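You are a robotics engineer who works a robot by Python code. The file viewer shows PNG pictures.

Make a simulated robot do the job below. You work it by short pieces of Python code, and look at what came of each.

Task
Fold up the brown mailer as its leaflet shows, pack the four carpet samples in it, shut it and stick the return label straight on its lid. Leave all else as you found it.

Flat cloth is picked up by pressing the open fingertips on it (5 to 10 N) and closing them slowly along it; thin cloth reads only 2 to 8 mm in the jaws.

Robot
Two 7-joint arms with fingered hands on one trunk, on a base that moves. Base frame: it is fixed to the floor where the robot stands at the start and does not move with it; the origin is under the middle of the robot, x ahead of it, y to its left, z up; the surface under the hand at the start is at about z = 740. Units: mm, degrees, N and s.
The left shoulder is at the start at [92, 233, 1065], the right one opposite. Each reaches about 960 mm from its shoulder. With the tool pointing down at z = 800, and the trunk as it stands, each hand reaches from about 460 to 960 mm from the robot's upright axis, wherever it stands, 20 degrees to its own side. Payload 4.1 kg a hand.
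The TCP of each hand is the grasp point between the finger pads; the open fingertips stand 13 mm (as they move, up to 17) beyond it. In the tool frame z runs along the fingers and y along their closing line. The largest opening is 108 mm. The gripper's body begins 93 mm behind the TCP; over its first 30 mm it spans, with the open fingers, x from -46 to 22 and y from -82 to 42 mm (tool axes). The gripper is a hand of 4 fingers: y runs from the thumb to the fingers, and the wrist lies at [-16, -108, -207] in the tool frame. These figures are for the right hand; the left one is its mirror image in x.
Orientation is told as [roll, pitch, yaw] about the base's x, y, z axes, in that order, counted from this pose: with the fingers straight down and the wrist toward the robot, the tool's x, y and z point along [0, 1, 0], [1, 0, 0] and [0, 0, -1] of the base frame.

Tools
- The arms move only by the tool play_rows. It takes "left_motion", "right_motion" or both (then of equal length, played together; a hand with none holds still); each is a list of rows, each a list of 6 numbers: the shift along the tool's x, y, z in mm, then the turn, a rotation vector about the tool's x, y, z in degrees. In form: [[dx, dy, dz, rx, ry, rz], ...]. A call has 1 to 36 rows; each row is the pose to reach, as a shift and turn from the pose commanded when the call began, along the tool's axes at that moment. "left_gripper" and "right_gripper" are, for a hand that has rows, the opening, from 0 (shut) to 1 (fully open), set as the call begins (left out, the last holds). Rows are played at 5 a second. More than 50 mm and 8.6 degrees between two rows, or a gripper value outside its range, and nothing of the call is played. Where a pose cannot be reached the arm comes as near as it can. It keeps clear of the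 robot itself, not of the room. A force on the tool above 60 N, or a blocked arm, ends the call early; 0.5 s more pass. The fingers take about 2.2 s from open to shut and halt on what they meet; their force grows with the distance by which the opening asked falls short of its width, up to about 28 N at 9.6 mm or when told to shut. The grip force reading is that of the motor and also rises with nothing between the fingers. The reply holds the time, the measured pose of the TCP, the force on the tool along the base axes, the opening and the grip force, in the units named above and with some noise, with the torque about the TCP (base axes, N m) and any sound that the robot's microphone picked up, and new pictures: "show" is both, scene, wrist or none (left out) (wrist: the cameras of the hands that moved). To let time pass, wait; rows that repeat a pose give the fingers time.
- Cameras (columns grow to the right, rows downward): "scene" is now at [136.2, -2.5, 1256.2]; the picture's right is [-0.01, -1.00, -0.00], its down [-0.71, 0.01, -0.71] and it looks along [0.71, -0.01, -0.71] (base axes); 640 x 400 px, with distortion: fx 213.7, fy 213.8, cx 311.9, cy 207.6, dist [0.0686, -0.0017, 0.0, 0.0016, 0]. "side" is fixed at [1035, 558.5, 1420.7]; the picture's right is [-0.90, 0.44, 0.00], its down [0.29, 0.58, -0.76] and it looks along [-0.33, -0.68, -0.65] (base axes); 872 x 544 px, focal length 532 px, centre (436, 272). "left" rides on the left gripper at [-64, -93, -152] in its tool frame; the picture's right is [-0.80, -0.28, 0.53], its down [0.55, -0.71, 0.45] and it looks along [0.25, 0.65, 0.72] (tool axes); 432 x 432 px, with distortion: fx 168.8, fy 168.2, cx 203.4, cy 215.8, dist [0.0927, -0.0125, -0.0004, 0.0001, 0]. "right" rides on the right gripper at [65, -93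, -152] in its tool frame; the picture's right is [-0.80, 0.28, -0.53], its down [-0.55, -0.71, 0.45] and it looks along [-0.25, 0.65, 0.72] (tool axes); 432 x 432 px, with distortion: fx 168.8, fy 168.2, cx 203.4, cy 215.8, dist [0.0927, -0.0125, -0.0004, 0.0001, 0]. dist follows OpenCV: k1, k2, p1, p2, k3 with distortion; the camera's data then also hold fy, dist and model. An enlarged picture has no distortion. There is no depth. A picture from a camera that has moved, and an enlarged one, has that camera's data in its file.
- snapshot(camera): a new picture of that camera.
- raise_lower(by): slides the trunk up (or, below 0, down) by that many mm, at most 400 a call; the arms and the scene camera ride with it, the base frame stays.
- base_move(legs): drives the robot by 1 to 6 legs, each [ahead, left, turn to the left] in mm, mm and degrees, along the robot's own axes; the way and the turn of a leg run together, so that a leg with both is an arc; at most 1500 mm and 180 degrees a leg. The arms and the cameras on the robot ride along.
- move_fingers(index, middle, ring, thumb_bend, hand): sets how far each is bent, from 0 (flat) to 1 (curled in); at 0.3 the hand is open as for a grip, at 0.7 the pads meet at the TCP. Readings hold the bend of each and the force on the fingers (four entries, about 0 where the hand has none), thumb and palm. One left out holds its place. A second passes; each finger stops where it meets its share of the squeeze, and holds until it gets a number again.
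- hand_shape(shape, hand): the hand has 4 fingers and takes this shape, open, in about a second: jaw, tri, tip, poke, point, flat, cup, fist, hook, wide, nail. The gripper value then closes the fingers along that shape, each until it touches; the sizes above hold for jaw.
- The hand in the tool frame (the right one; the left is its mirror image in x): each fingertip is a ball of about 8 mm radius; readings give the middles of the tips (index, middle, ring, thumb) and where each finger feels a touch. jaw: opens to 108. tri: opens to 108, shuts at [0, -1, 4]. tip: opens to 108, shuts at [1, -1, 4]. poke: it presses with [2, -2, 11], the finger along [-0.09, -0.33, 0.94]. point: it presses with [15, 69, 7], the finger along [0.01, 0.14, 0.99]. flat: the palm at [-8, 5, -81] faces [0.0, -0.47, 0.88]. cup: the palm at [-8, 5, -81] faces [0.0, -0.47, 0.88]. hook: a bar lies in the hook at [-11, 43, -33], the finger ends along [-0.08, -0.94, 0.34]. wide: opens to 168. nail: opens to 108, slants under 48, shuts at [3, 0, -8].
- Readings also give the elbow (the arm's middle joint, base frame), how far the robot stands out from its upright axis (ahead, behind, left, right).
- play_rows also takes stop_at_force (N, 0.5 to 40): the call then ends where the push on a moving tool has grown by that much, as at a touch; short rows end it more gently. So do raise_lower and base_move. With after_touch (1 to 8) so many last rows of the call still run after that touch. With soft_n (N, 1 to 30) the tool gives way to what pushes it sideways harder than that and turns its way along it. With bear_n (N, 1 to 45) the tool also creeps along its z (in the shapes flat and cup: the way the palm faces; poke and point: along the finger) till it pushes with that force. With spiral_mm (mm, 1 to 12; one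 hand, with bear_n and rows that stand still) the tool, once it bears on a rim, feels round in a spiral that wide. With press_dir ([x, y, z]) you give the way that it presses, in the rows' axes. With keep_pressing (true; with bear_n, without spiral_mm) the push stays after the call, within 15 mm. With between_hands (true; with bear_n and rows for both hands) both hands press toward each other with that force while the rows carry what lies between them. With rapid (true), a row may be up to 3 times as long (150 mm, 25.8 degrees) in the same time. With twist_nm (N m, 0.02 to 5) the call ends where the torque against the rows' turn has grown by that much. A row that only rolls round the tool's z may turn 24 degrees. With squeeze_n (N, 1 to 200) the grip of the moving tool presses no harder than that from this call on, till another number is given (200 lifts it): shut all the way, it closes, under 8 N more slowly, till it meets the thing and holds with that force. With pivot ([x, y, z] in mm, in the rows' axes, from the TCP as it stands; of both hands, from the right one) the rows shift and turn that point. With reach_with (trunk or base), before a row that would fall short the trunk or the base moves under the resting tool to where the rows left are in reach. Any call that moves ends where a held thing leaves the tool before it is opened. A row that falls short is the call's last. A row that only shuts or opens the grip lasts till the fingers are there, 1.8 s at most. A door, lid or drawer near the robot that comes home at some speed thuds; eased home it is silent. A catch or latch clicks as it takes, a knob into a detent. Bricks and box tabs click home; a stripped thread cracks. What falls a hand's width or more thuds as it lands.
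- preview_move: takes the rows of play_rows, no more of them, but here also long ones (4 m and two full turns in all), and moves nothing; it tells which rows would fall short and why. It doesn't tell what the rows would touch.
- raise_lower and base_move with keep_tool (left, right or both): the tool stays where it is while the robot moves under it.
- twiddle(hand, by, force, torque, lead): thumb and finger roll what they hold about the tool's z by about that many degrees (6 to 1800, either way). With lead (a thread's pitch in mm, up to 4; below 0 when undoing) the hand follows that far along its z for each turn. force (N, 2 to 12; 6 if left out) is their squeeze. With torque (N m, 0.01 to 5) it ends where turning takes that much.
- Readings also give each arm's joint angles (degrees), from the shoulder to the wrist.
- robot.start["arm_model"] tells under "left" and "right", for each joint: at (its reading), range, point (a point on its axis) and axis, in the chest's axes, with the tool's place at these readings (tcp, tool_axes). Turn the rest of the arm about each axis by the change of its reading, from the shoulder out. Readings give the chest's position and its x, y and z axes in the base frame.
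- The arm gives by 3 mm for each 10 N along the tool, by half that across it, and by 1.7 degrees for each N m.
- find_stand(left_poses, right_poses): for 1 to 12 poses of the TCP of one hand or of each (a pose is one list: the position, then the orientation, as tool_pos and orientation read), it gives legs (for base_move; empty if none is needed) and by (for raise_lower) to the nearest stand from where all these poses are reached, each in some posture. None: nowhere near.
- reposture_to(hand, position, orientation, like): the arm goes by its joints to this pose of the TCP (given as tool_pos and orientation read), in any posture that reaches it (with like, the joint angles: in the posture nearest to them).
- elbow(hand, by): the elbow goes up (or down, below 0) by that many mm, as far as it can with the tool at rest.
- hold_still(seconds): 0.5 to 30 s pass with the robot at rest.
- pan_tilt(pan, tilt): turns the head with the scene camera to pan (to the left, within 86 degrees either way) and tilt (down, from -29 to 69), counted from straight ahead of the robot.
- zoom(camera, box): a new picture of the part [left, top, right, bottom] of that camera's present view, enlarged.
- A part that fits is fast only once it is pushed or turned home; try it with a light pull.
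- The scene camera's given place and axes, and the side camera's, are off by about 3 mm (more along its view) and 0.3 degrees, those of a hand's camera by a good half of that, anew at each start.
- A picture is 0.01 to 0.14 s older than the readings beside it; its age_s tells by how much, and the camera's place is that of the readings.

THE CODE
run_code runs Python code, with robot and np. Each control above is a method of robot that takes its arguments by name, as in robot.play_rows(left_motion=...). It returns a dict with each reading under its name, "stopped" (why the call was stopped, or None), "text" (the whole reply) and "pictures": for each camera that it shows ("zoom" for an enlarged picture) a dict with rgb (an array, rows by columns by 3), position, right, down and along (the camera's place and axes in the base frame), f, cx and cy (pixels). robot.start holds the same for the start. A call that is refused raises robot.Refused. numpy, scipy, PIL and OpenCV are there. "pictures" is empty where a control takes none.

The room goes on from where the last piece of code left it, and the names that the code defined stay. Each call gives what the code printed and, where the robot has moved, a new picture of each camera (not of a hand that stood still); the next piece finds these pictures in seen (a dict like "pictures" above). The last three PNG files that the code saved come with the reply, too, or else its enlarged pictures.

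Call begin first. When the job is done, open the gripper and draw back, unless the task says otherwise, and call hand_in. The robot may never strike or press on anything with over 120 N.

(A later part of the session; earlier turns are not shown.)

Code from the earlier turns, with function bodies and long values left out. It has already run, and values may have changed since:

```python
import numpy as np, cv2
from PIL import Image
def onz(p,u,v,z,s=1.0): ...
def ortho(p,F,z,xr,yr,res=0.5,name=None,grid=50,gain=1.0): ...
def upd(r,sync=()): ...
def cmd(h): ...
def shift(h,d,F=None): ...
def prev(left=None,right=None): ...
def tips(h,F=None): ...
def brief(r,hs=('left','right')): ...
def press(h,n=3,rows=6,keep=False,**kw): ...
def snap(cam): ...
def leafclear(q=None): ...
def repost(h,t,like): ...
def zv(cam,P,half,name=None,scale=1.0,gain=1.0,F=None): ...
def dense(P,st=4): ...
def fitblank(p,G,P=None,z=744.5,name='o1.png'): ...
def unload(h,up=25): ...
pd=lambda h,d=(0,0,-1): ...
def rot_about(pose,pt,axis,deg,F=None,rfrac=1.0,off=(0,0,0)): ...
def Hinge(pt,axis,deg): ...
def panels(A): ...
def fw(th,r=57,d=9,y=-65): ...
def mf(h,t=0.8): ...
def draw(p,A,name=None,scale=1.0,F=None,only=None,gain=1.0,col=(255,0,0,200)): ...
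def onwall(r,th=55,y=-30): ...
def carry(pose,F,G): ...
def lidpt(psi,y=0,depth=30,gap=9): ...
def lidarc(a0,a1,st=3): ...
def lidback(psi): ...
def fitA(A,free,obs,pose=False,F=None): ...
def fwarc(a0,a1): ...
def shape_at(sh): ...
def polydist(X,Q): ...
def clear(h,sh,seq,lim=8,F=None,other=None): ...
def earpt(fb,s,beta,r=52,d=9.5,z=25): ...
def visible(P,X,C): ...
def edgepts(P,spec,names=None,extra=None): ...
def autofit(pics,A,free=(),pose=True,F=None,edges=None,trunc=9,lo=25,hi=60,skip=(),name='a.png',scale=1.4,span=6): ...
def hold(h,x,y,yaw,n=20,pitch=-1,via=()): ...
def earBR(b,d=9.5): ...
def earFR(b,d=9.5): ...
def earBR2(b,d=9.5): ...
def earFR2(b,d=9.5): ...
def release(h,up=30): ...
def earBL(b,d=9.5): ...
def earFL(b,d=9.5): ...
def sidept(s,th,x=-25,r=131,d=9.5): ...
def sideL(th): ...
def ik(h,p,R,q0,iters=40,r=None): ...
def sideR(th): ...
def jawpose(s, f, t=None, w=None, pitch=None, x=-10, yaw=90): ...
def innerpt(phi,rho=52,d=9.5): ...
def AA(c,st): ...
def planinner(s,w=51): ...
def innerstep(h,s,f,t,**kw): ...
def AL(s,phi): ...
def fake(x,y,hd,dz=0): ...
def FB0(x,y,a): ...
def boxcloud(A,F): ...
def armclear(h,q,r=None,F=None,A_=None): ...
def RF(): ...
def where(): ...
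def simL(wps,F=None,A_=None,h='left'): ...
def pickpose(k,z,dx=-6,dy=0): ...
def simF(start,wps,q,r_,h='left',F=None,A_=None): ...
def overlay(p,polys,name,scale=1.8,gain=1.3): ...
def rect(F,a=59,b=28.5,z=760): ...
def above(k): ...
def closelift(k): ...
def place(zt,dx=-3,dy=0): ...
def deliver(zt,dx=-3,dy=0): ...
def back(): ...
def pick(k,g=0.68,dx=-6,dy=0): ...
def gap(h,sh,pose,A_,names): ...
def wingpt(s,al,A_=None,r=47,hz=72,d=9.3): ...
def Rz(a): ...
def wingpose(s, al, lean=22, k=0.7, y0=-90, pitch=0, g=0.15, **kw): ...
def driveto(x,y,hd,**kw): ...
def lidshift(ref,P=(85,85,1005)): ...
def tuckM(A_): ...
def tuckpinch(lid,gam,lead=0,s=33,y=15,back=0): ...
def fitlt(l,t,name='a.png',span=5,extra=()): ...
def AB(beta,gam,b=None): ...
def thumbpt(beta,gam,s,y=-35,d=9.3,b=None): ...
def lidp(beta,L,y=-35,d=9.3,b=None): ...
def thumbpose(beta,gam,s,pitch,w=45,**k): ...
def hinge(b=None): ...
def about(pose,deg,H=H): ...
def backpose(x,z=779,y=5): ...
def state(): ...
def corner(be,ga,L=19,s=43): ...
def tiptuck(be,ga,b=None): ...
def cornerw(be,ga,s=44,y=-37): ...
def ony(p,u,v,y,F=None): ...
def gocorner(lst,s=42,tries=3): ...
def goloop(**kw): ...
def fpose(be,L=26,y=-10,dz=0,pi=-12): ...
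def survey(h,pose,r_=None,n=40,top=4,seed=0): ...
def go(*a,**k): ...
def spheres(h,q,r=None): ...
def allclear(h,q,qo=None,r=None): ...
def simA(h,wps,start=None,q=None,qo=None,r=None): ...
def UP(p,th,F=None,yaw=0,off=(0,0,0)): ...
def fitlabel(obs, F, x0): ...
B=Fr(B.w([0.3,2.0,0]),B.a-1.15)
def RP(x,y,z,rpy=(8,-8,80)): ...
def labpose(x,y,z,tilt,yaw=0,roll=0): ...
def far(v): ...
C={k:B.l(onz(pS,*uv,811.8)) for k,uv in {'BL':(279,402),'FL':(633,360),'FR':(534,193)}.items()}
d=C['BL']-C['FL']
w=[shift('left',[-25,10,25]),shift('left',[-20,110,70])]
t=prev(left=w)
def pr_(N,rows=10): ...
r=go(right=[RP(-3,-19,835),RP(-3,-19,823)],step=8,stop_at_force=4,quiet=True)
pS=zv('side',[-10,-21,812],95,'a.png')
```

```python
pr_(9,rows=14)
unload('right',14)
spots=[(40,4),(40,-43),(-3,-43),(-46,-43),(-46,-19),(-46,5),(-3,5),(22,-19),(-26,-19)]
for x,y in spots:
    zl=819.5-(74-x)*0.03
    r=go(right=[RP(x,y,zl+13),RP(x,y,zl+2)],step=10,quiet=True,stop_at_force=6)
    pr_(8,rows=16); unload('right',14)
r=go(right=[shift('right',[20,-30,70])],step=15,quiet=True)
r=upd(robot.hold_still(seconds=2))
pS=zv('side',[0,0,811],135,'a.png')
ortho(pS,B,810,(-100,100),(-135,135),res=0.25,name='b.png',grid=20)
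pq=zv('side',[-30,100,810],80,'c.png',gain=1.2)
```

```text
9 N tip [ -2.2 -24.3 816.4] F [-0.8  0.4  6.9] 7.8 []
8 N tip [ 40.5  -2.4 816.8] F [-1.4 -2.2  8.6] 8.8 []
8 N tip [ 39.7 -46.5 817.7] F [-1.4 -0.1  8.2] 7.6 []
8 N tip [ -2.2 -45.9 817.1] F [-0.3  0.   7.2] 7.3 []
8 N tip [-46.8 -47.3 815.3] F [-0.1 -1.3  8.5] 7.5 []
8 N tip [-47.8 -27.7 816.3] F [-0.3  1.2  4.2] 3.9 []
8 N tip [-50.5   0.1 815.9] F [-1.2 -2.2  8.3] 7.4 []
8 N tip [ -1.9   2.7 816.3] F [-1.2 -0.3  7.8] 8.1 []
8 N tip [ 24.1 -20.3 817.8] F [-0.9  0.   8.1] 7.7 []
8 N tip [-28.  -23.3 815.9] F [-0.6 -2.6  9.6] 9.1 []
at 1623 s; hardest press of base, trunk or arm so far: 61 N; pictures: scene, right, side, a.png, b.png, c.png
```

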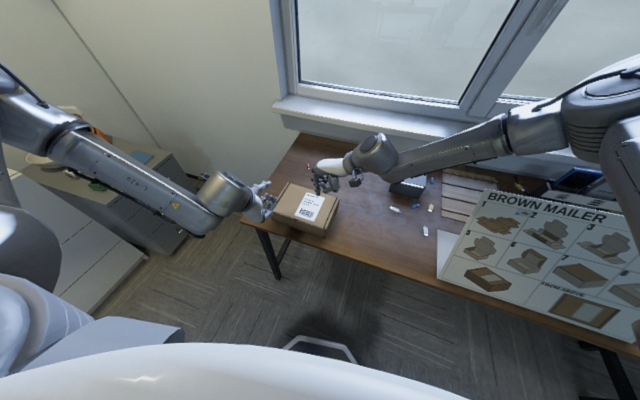

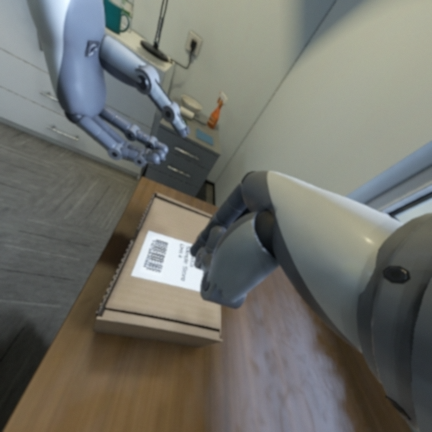

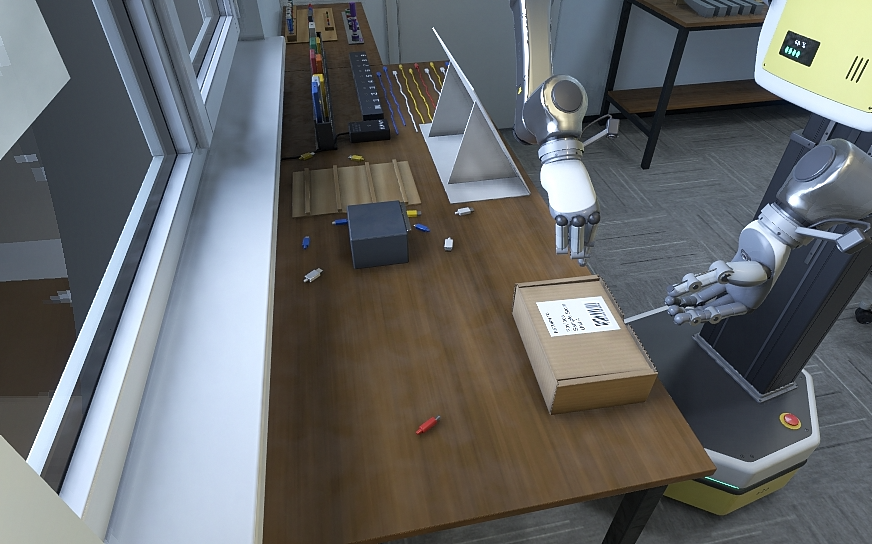

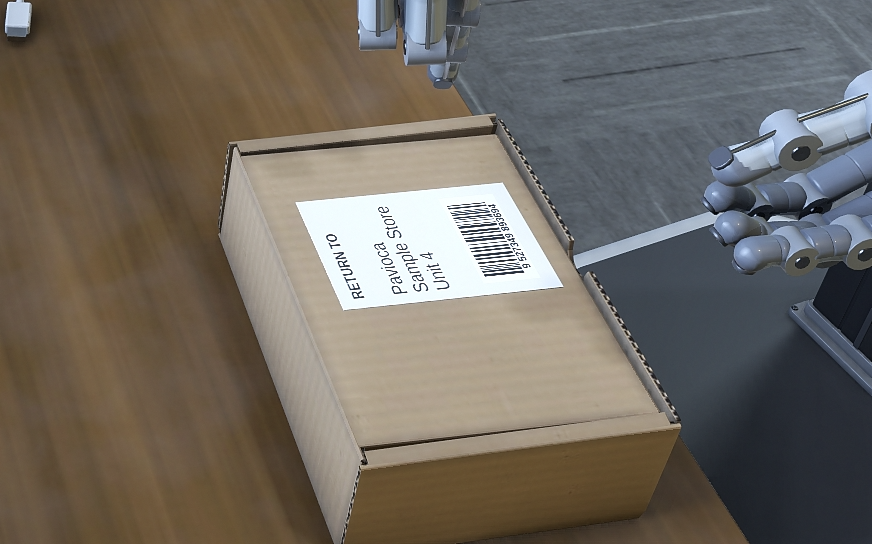

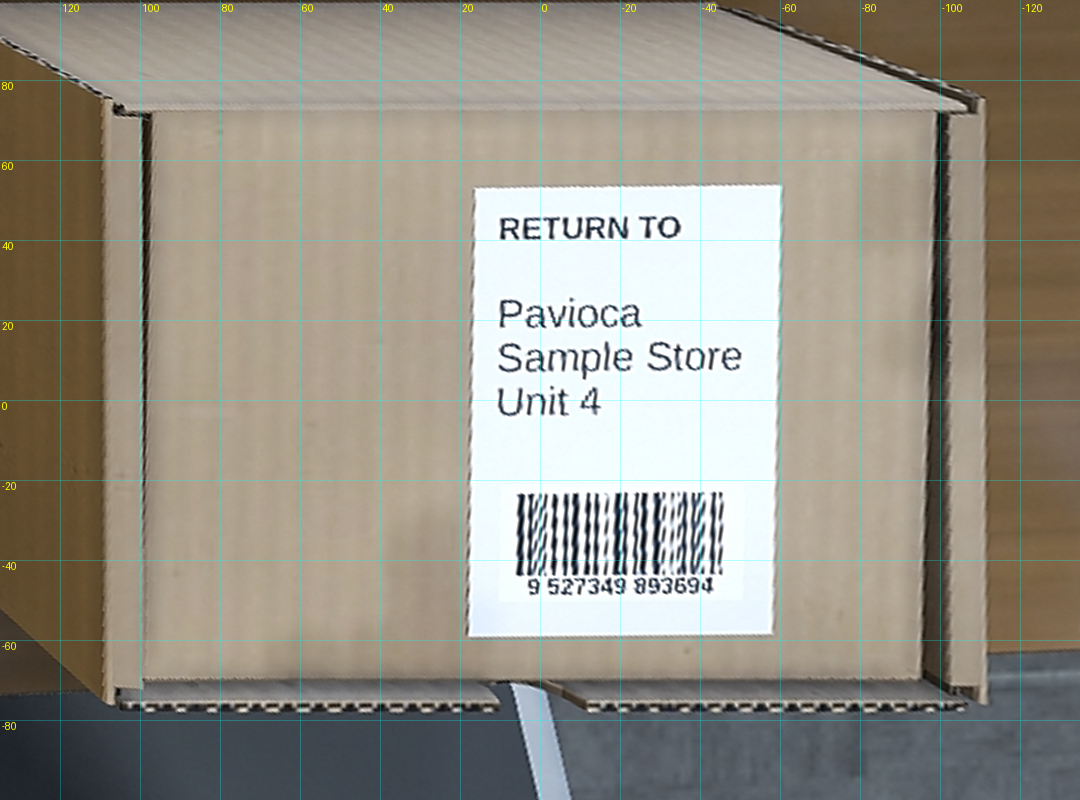

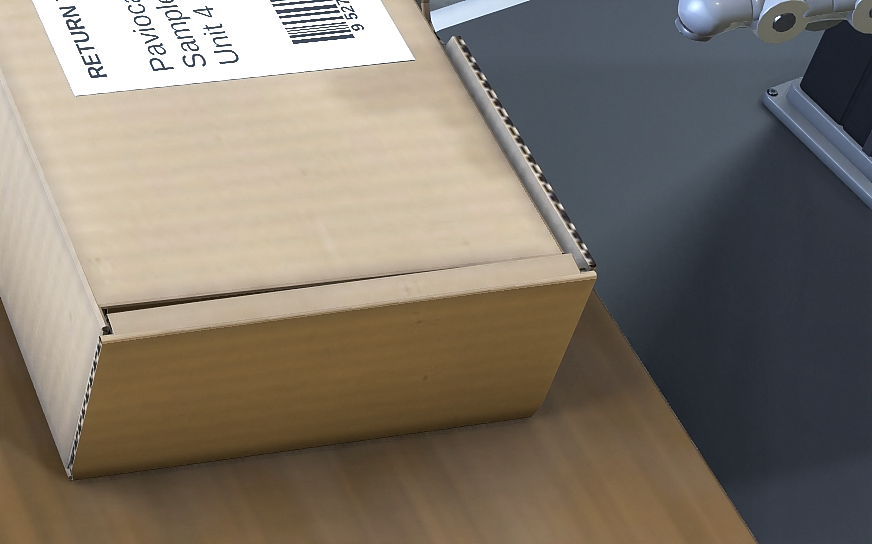

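```python
p0=zv('side',[0,-10,811],110); i0=np.array(ortho(p0,B,810,(-90,90),(-125,125),res=0.25,grid=0))
r=go(right=[RP(-3,-18,835),RP(-3,-18,819.5)],step=10,quiet=True,stop_at_force=6)
pr_(3,rows=12)
d=cmd('right')[1].T@(B.R@np.array([1.,0,0]))
for k in range(2):
    rows=[[*(d*0.5*(i+1)).tolist(),0,0,0] for i in range(6)]+[[*(d*3).tolist(),0,0,0]]*2
    r=upd(robot.play_rows(right_motion=rows,bear_n=3,press_dir=pd('right')),('right',))
    print(tips('right')[0].round(1),(np.array(r['right_force'])@B.R).round(1),r['stopped'])
unload('right',14)
r=go(right=[shift('right',[0,-35,70])],step=15,quiet=True)
p1=zv('side',[0,-10,811],110); i1=np.array(ortho(p1,B,810,(-90,90),(-125,125),res=0.25,grid=0))
def shiftof(x0,x1,y0,y1):
    r0,r1=int((90-x1)*4),int((90-x0)*4); c0,c1=int((125-y1)*4),int((125-y0)*4)
    a=cv2.cvtColor(i0,cv2.COLOR_RGB2GRAY); b=cv2.cvtColor(i1,cv2.COLOR_RGB2GRAY); m=32
    R_=cv2.matchTemplate(b[max(r0-m,0):r1+m,c0-m:c1+m],a[r0:r1,c0:c1],cv2.TM_CCOEFF_NORMED); _,s,_,loc=cv2.minMaxLoc(R_)
    return -(loc[1]-min(m,r0))/4,-(loc[0]-m)/4,round(s,2)
print('label',shiftof(-55,50,-55,12),'front wall notch',shiftof(-82,-64,-25,25),'left back corner',shiftof(62,82,92,115),'right back corner',shiftof(62,82,-115,-92))
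Image.fromarray(np.hstack([i0,i1])).resize((1400,504)).save('a.png')
```

```text
3 N tip [ -2.1 -21.6 816.6] F [-1.   0.9  2.5] 2.5 []
[ -0.1 -20.5 816.7] [-1.5 -0.3  2.8] None
[  3.5 -20.2 816.7] [0.3 0.1 3.8] None
label (0.0, 0.0, 1.0) front wall notch (0.0, 0.0, 1.0) left back corner (0.0, 0.0, 1.0) right back corner (0.0, 0.0, 1.0)
at 1638 s; hardest press of base, trunk or arm so far: 61 N; pictures: scene, right, side, a.png
```

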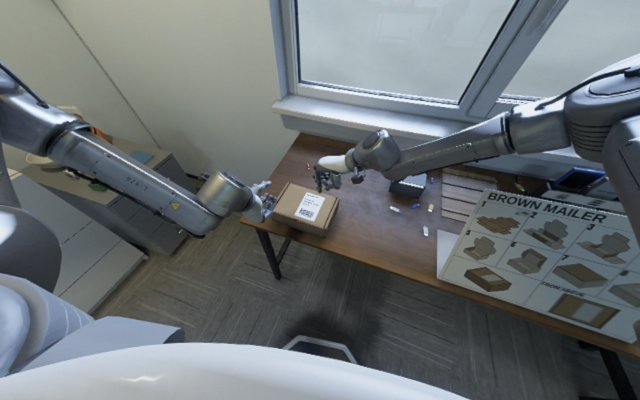

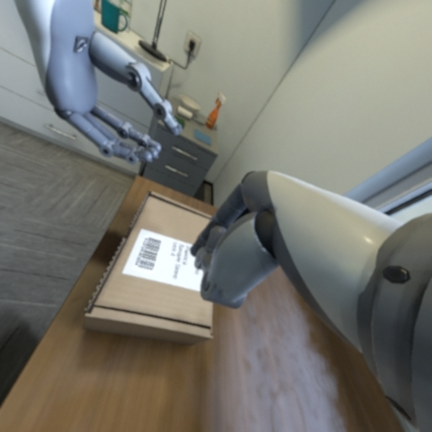

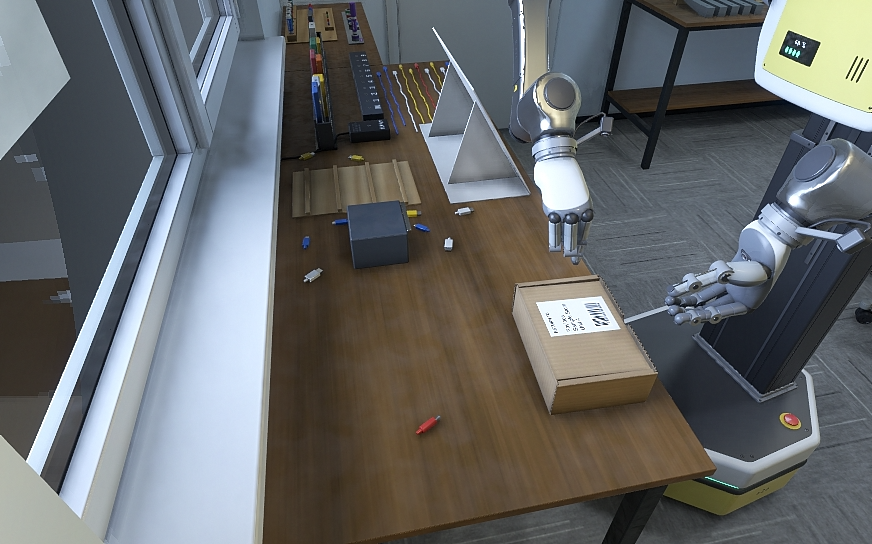

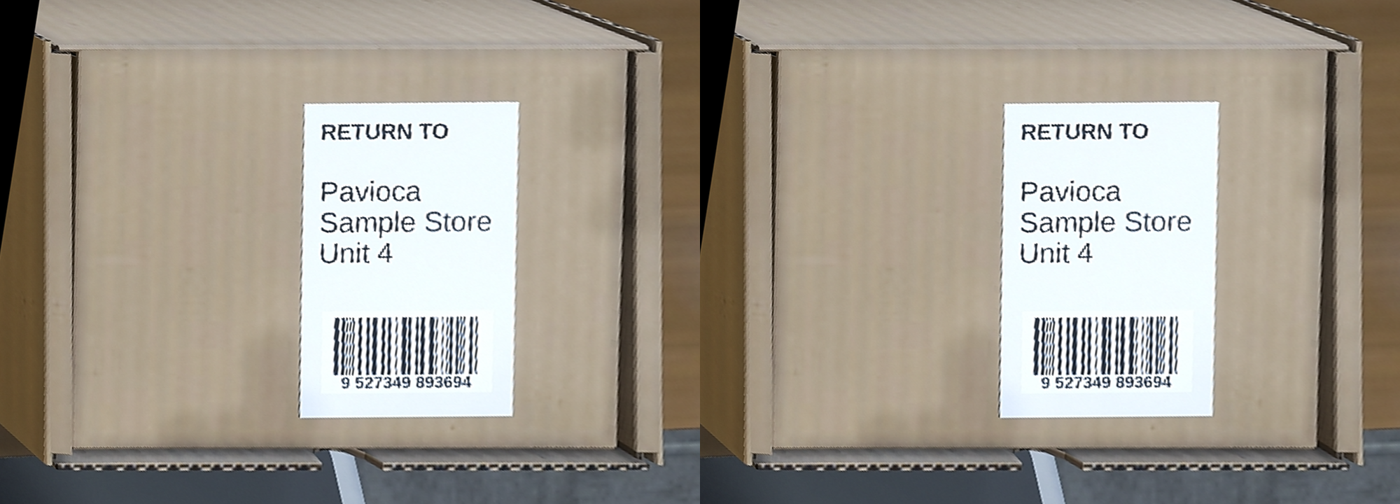

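```python
for y in (10,-18,-45):
    r=go(right=[RP(-50,y,832),RP(-50,y,818)],step=12,quiet=True,stop_at_force=6)
    r=press('right',6,rows=8,press_dir=pd('right'))
    d=cmd('right')[1].T@(B.R@np.array([1.,0,0]))
    rows=[[*(d*4*(i+1)).tolist(),0,0,0] for i in range(24)]+[[*(d*96).tolist(),0,0,0]]*2
    r=upd(robot.play_rows(right_motion=rows,bear_n=6,press_dir=pd('right')),('right',))
    print(y,tips('right')[0].round(1),(np.array(r['right_force'])@B.R).round(1),r['stopped'])
    unload('right',16)
r=go(right=[RP(-3,-18,832),RP(-3,-18,819)],step=12,quiet=True,stop_at_force=6)
pr_(13,rows=18); unload('right',16)
r=go(right=[shift('right',[0,-35,70])],step=15,quiet=True)
p1=zv('side',[0,-10,811],110); i1=np.array(ortho(p1,B,810,(-90,90),(-125,125),res=0.25,grid=0))
print('label',shiftof(-55,50,-55,12),'front wall notch',shiftof(-82,-64,-25,25),'left back corner',shiftof(62,82,92,115),'right back corner',shiftof(62,82,-115,-92))
Image.fromarray(np.hstack([i0,i1])).resize((1400,504)).save('a.png')
```

```text
10 [ 43.2  -1.7 818.5] [-1.8  0.4  6.4] None
-18 [ 43.4 -27.  817.8] [-1.6  1.6  5.5] None
-45 [ 44.2 -44.  816.9] [-3.1  0.7  4.3] None
13 N tip [ -4.3 -19.8 816.8] F [-2.2 -0.5 14.5] 14.3 []
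label (0.25, 0.0, 0.98) front wall notch (0.25, 0.0, 0.99) left back corner (0.25, 0.0, 0.99) right back corner (0.25, 0.0, 0.96)
at 1691 s; hardest press of base, trunk or arm so far: 61 N; pictures: scene, right, side, a.png
```

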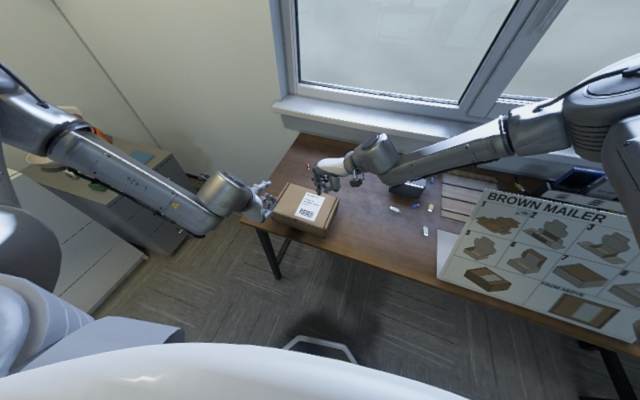

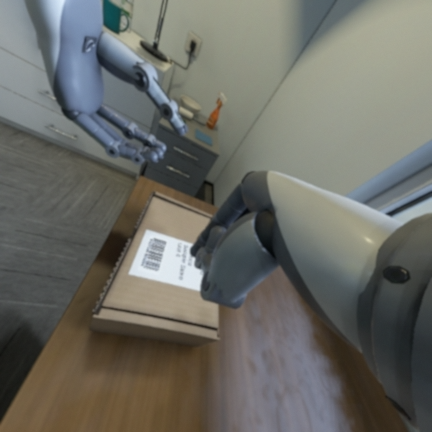

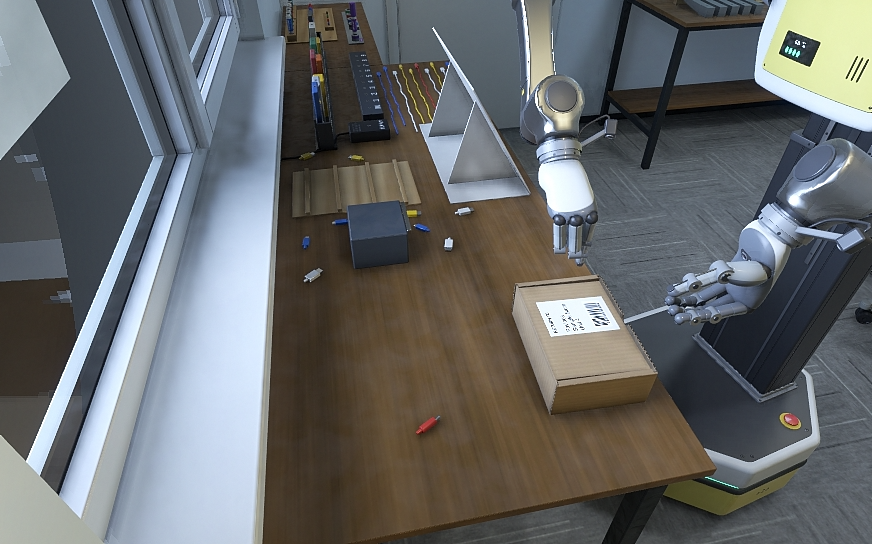

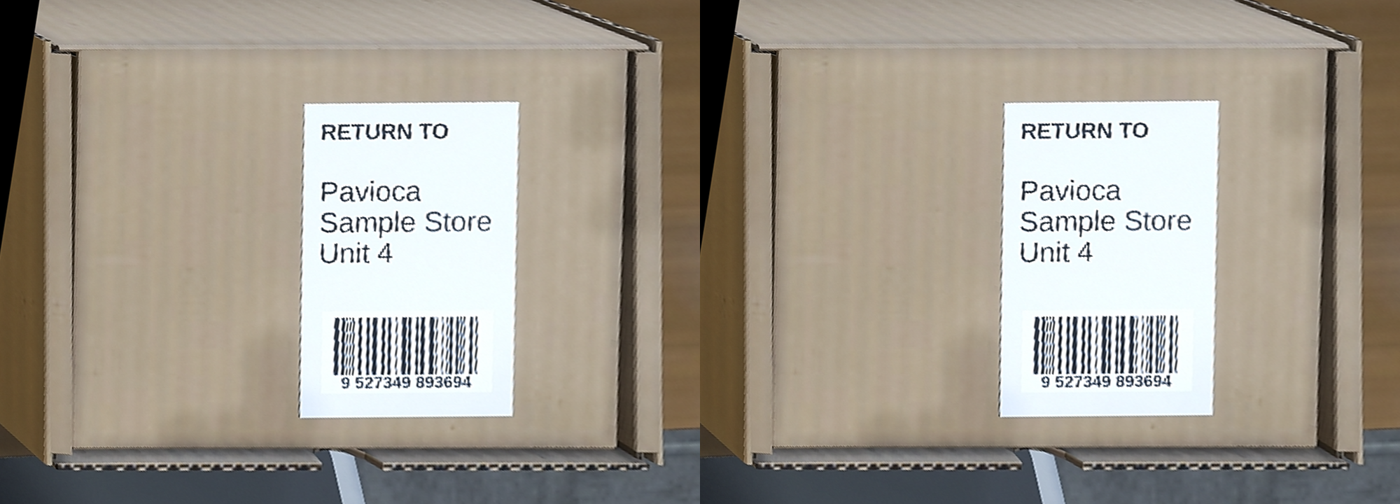

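```python
wr=[shift('right',[10,-40,90]),shift('right',[10,-110,200])]
wl=[shift('left',[0,110,40]),shift('left',[10,190,90])]
simA('right',wr); simA('left',wl)
t=prev(left=wl,right=wr); print(t[:200])
if t.startswith('every'):
    r=go(left=wl,right=wr,step=25,quiet=True)
    r=upd(robot.hand_shape(shape='jaw',hand='right')); r=upd(robot.hand_shape(shape='jaw',hand='left'))
    r=upd(robot.play_rows(left_motion=[[0]*6]*6,right_motion=[[0]*6]*6,left_gripper=1.0,right_gripper=1.0)); brief(r)
    r=upd(robot.hold_still(seconds=5))
s0=robot.start['pictures']['side']['rgb']; s1=snap('side')['rgb']
Image.fromarray(np.vstack([s0,s1])).save('a.png')
pq=zv('side',[0,0,790],150,'b.png')
pz=zv('scene',[-20,0,790],150,'c.png',scale=1.5,gain=1.2)
```

```text
simA right [ 116   58 -128  107    1   20  108] err 0.0 lim 19 {'table': 232, 'leaf': 163, 'box': 163, 'disp': 262, 'arm': 178}
simA left [ 110   93 -144  129   42  -28 -108] err 0.0 lim 3 {'table': 186, 'leaf': 580, 'box': 136, 'disp': 513, 'arm': 183}
every row is in reach
left fingertips at the last pose, as now bent (base frame): [[586.0, 434.0, 997.0], [580.0, 418.0, 996.0], [572.0, 403.0, 997.0], [598.0, 420.0, 1040.0]]
right fingertips at the 
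left B [ -79.4  279.6 1002.5] rpyB [   2.3   67.8 -175.6] F [-0.4 -0.1  0.5] w 104.1 ff [0.0, 0.0, 0.1, 0.0, 0.0, 0.1] q [  96   97 -125  131   48  -33 -116]
right B [   6.2 -167.1 1098.8] rpyB [ 8.1 -8.1 80.2] F [ 0.9 -0.3 -0.2] w 104.0 ff [0.0, 0.0, 0.1, 0.1, 0.0, 0.0] q [ 116   58 -129  108    2   19  108]
  >> ['hardest press of base, trunk or arm so far: 61 N']
at 1702 s; hardest press of base, trunk or arm so far: 61 N; pictures: scene, right, left, side, a.png, b.png, c.png
```

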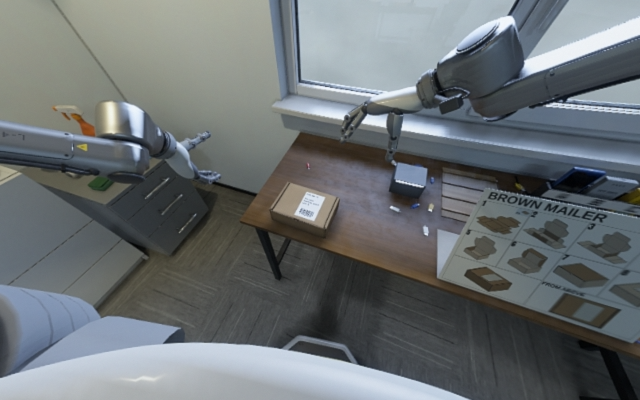

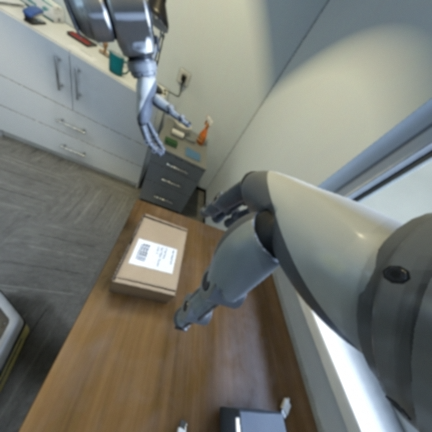

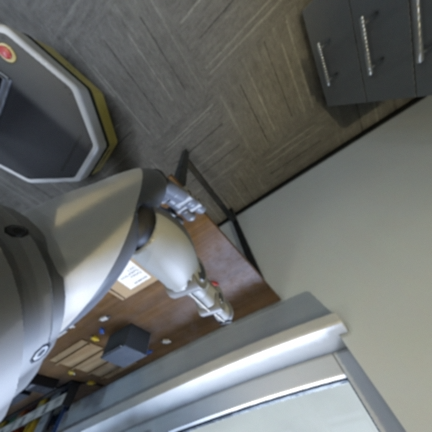

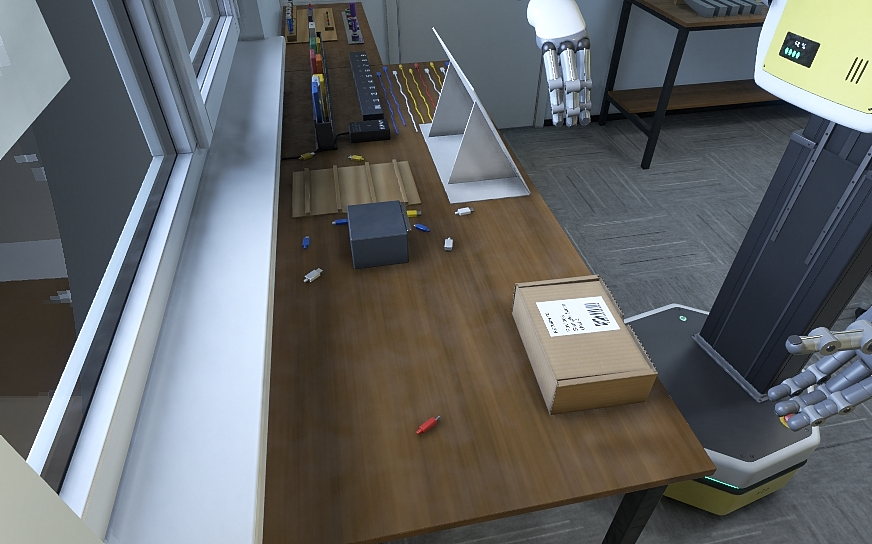

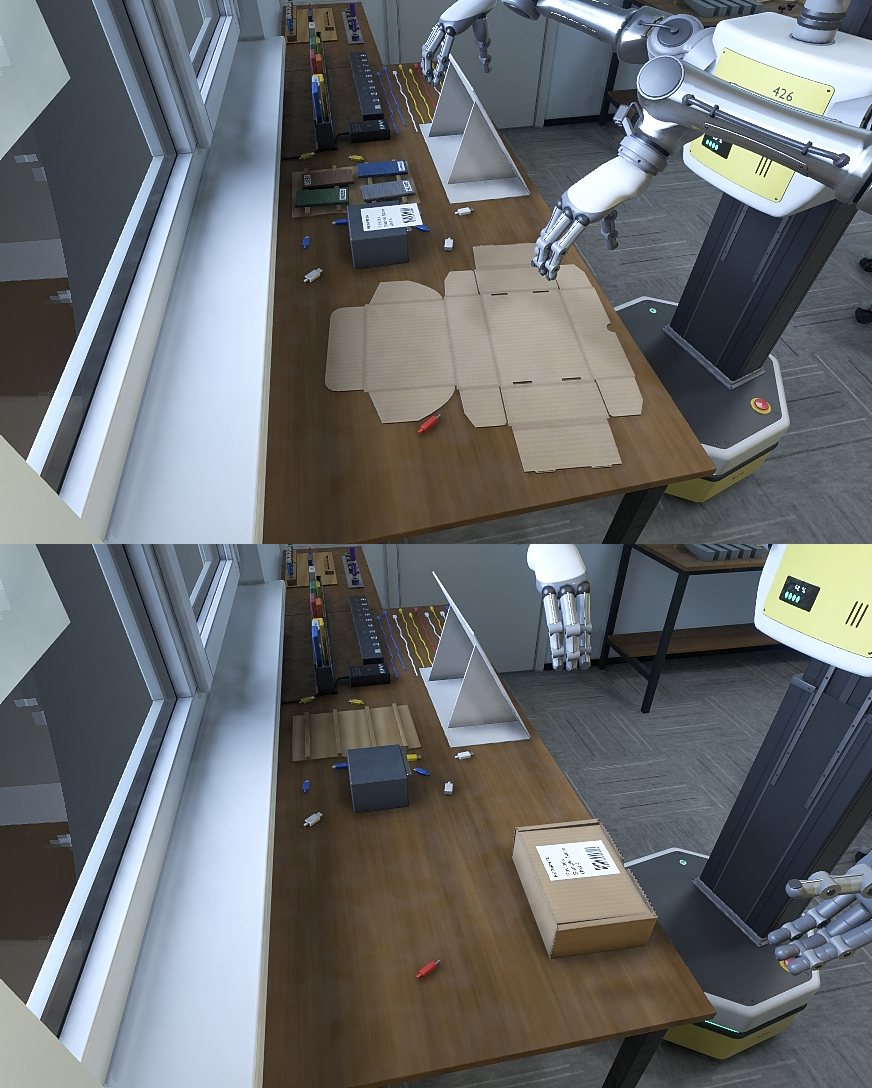

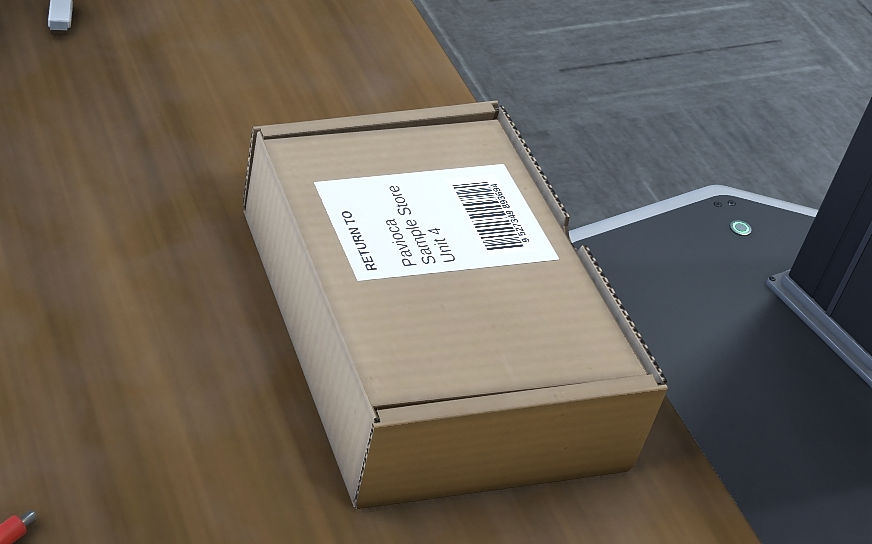

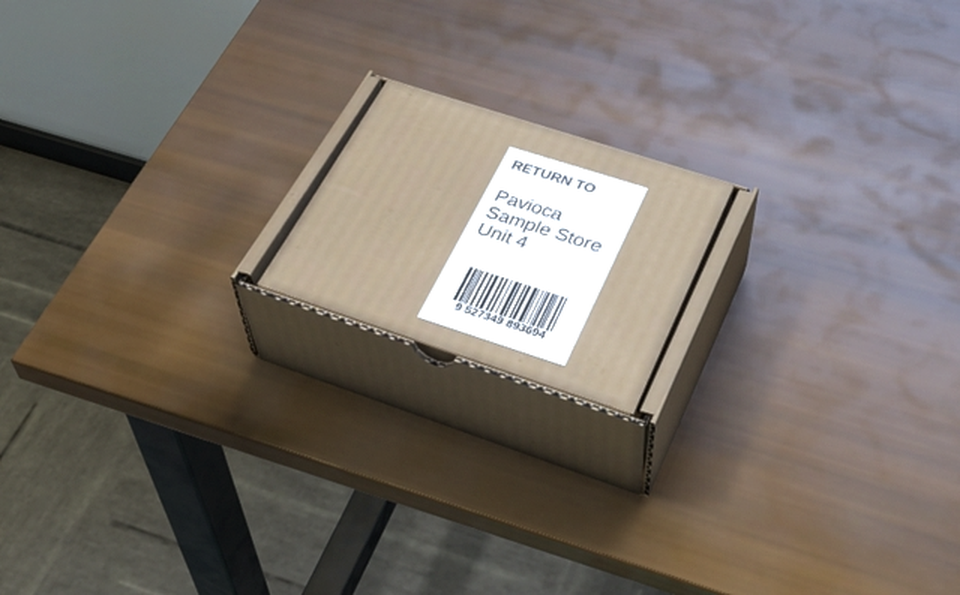

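Request:
hand_in()

```text
Handed in.
```

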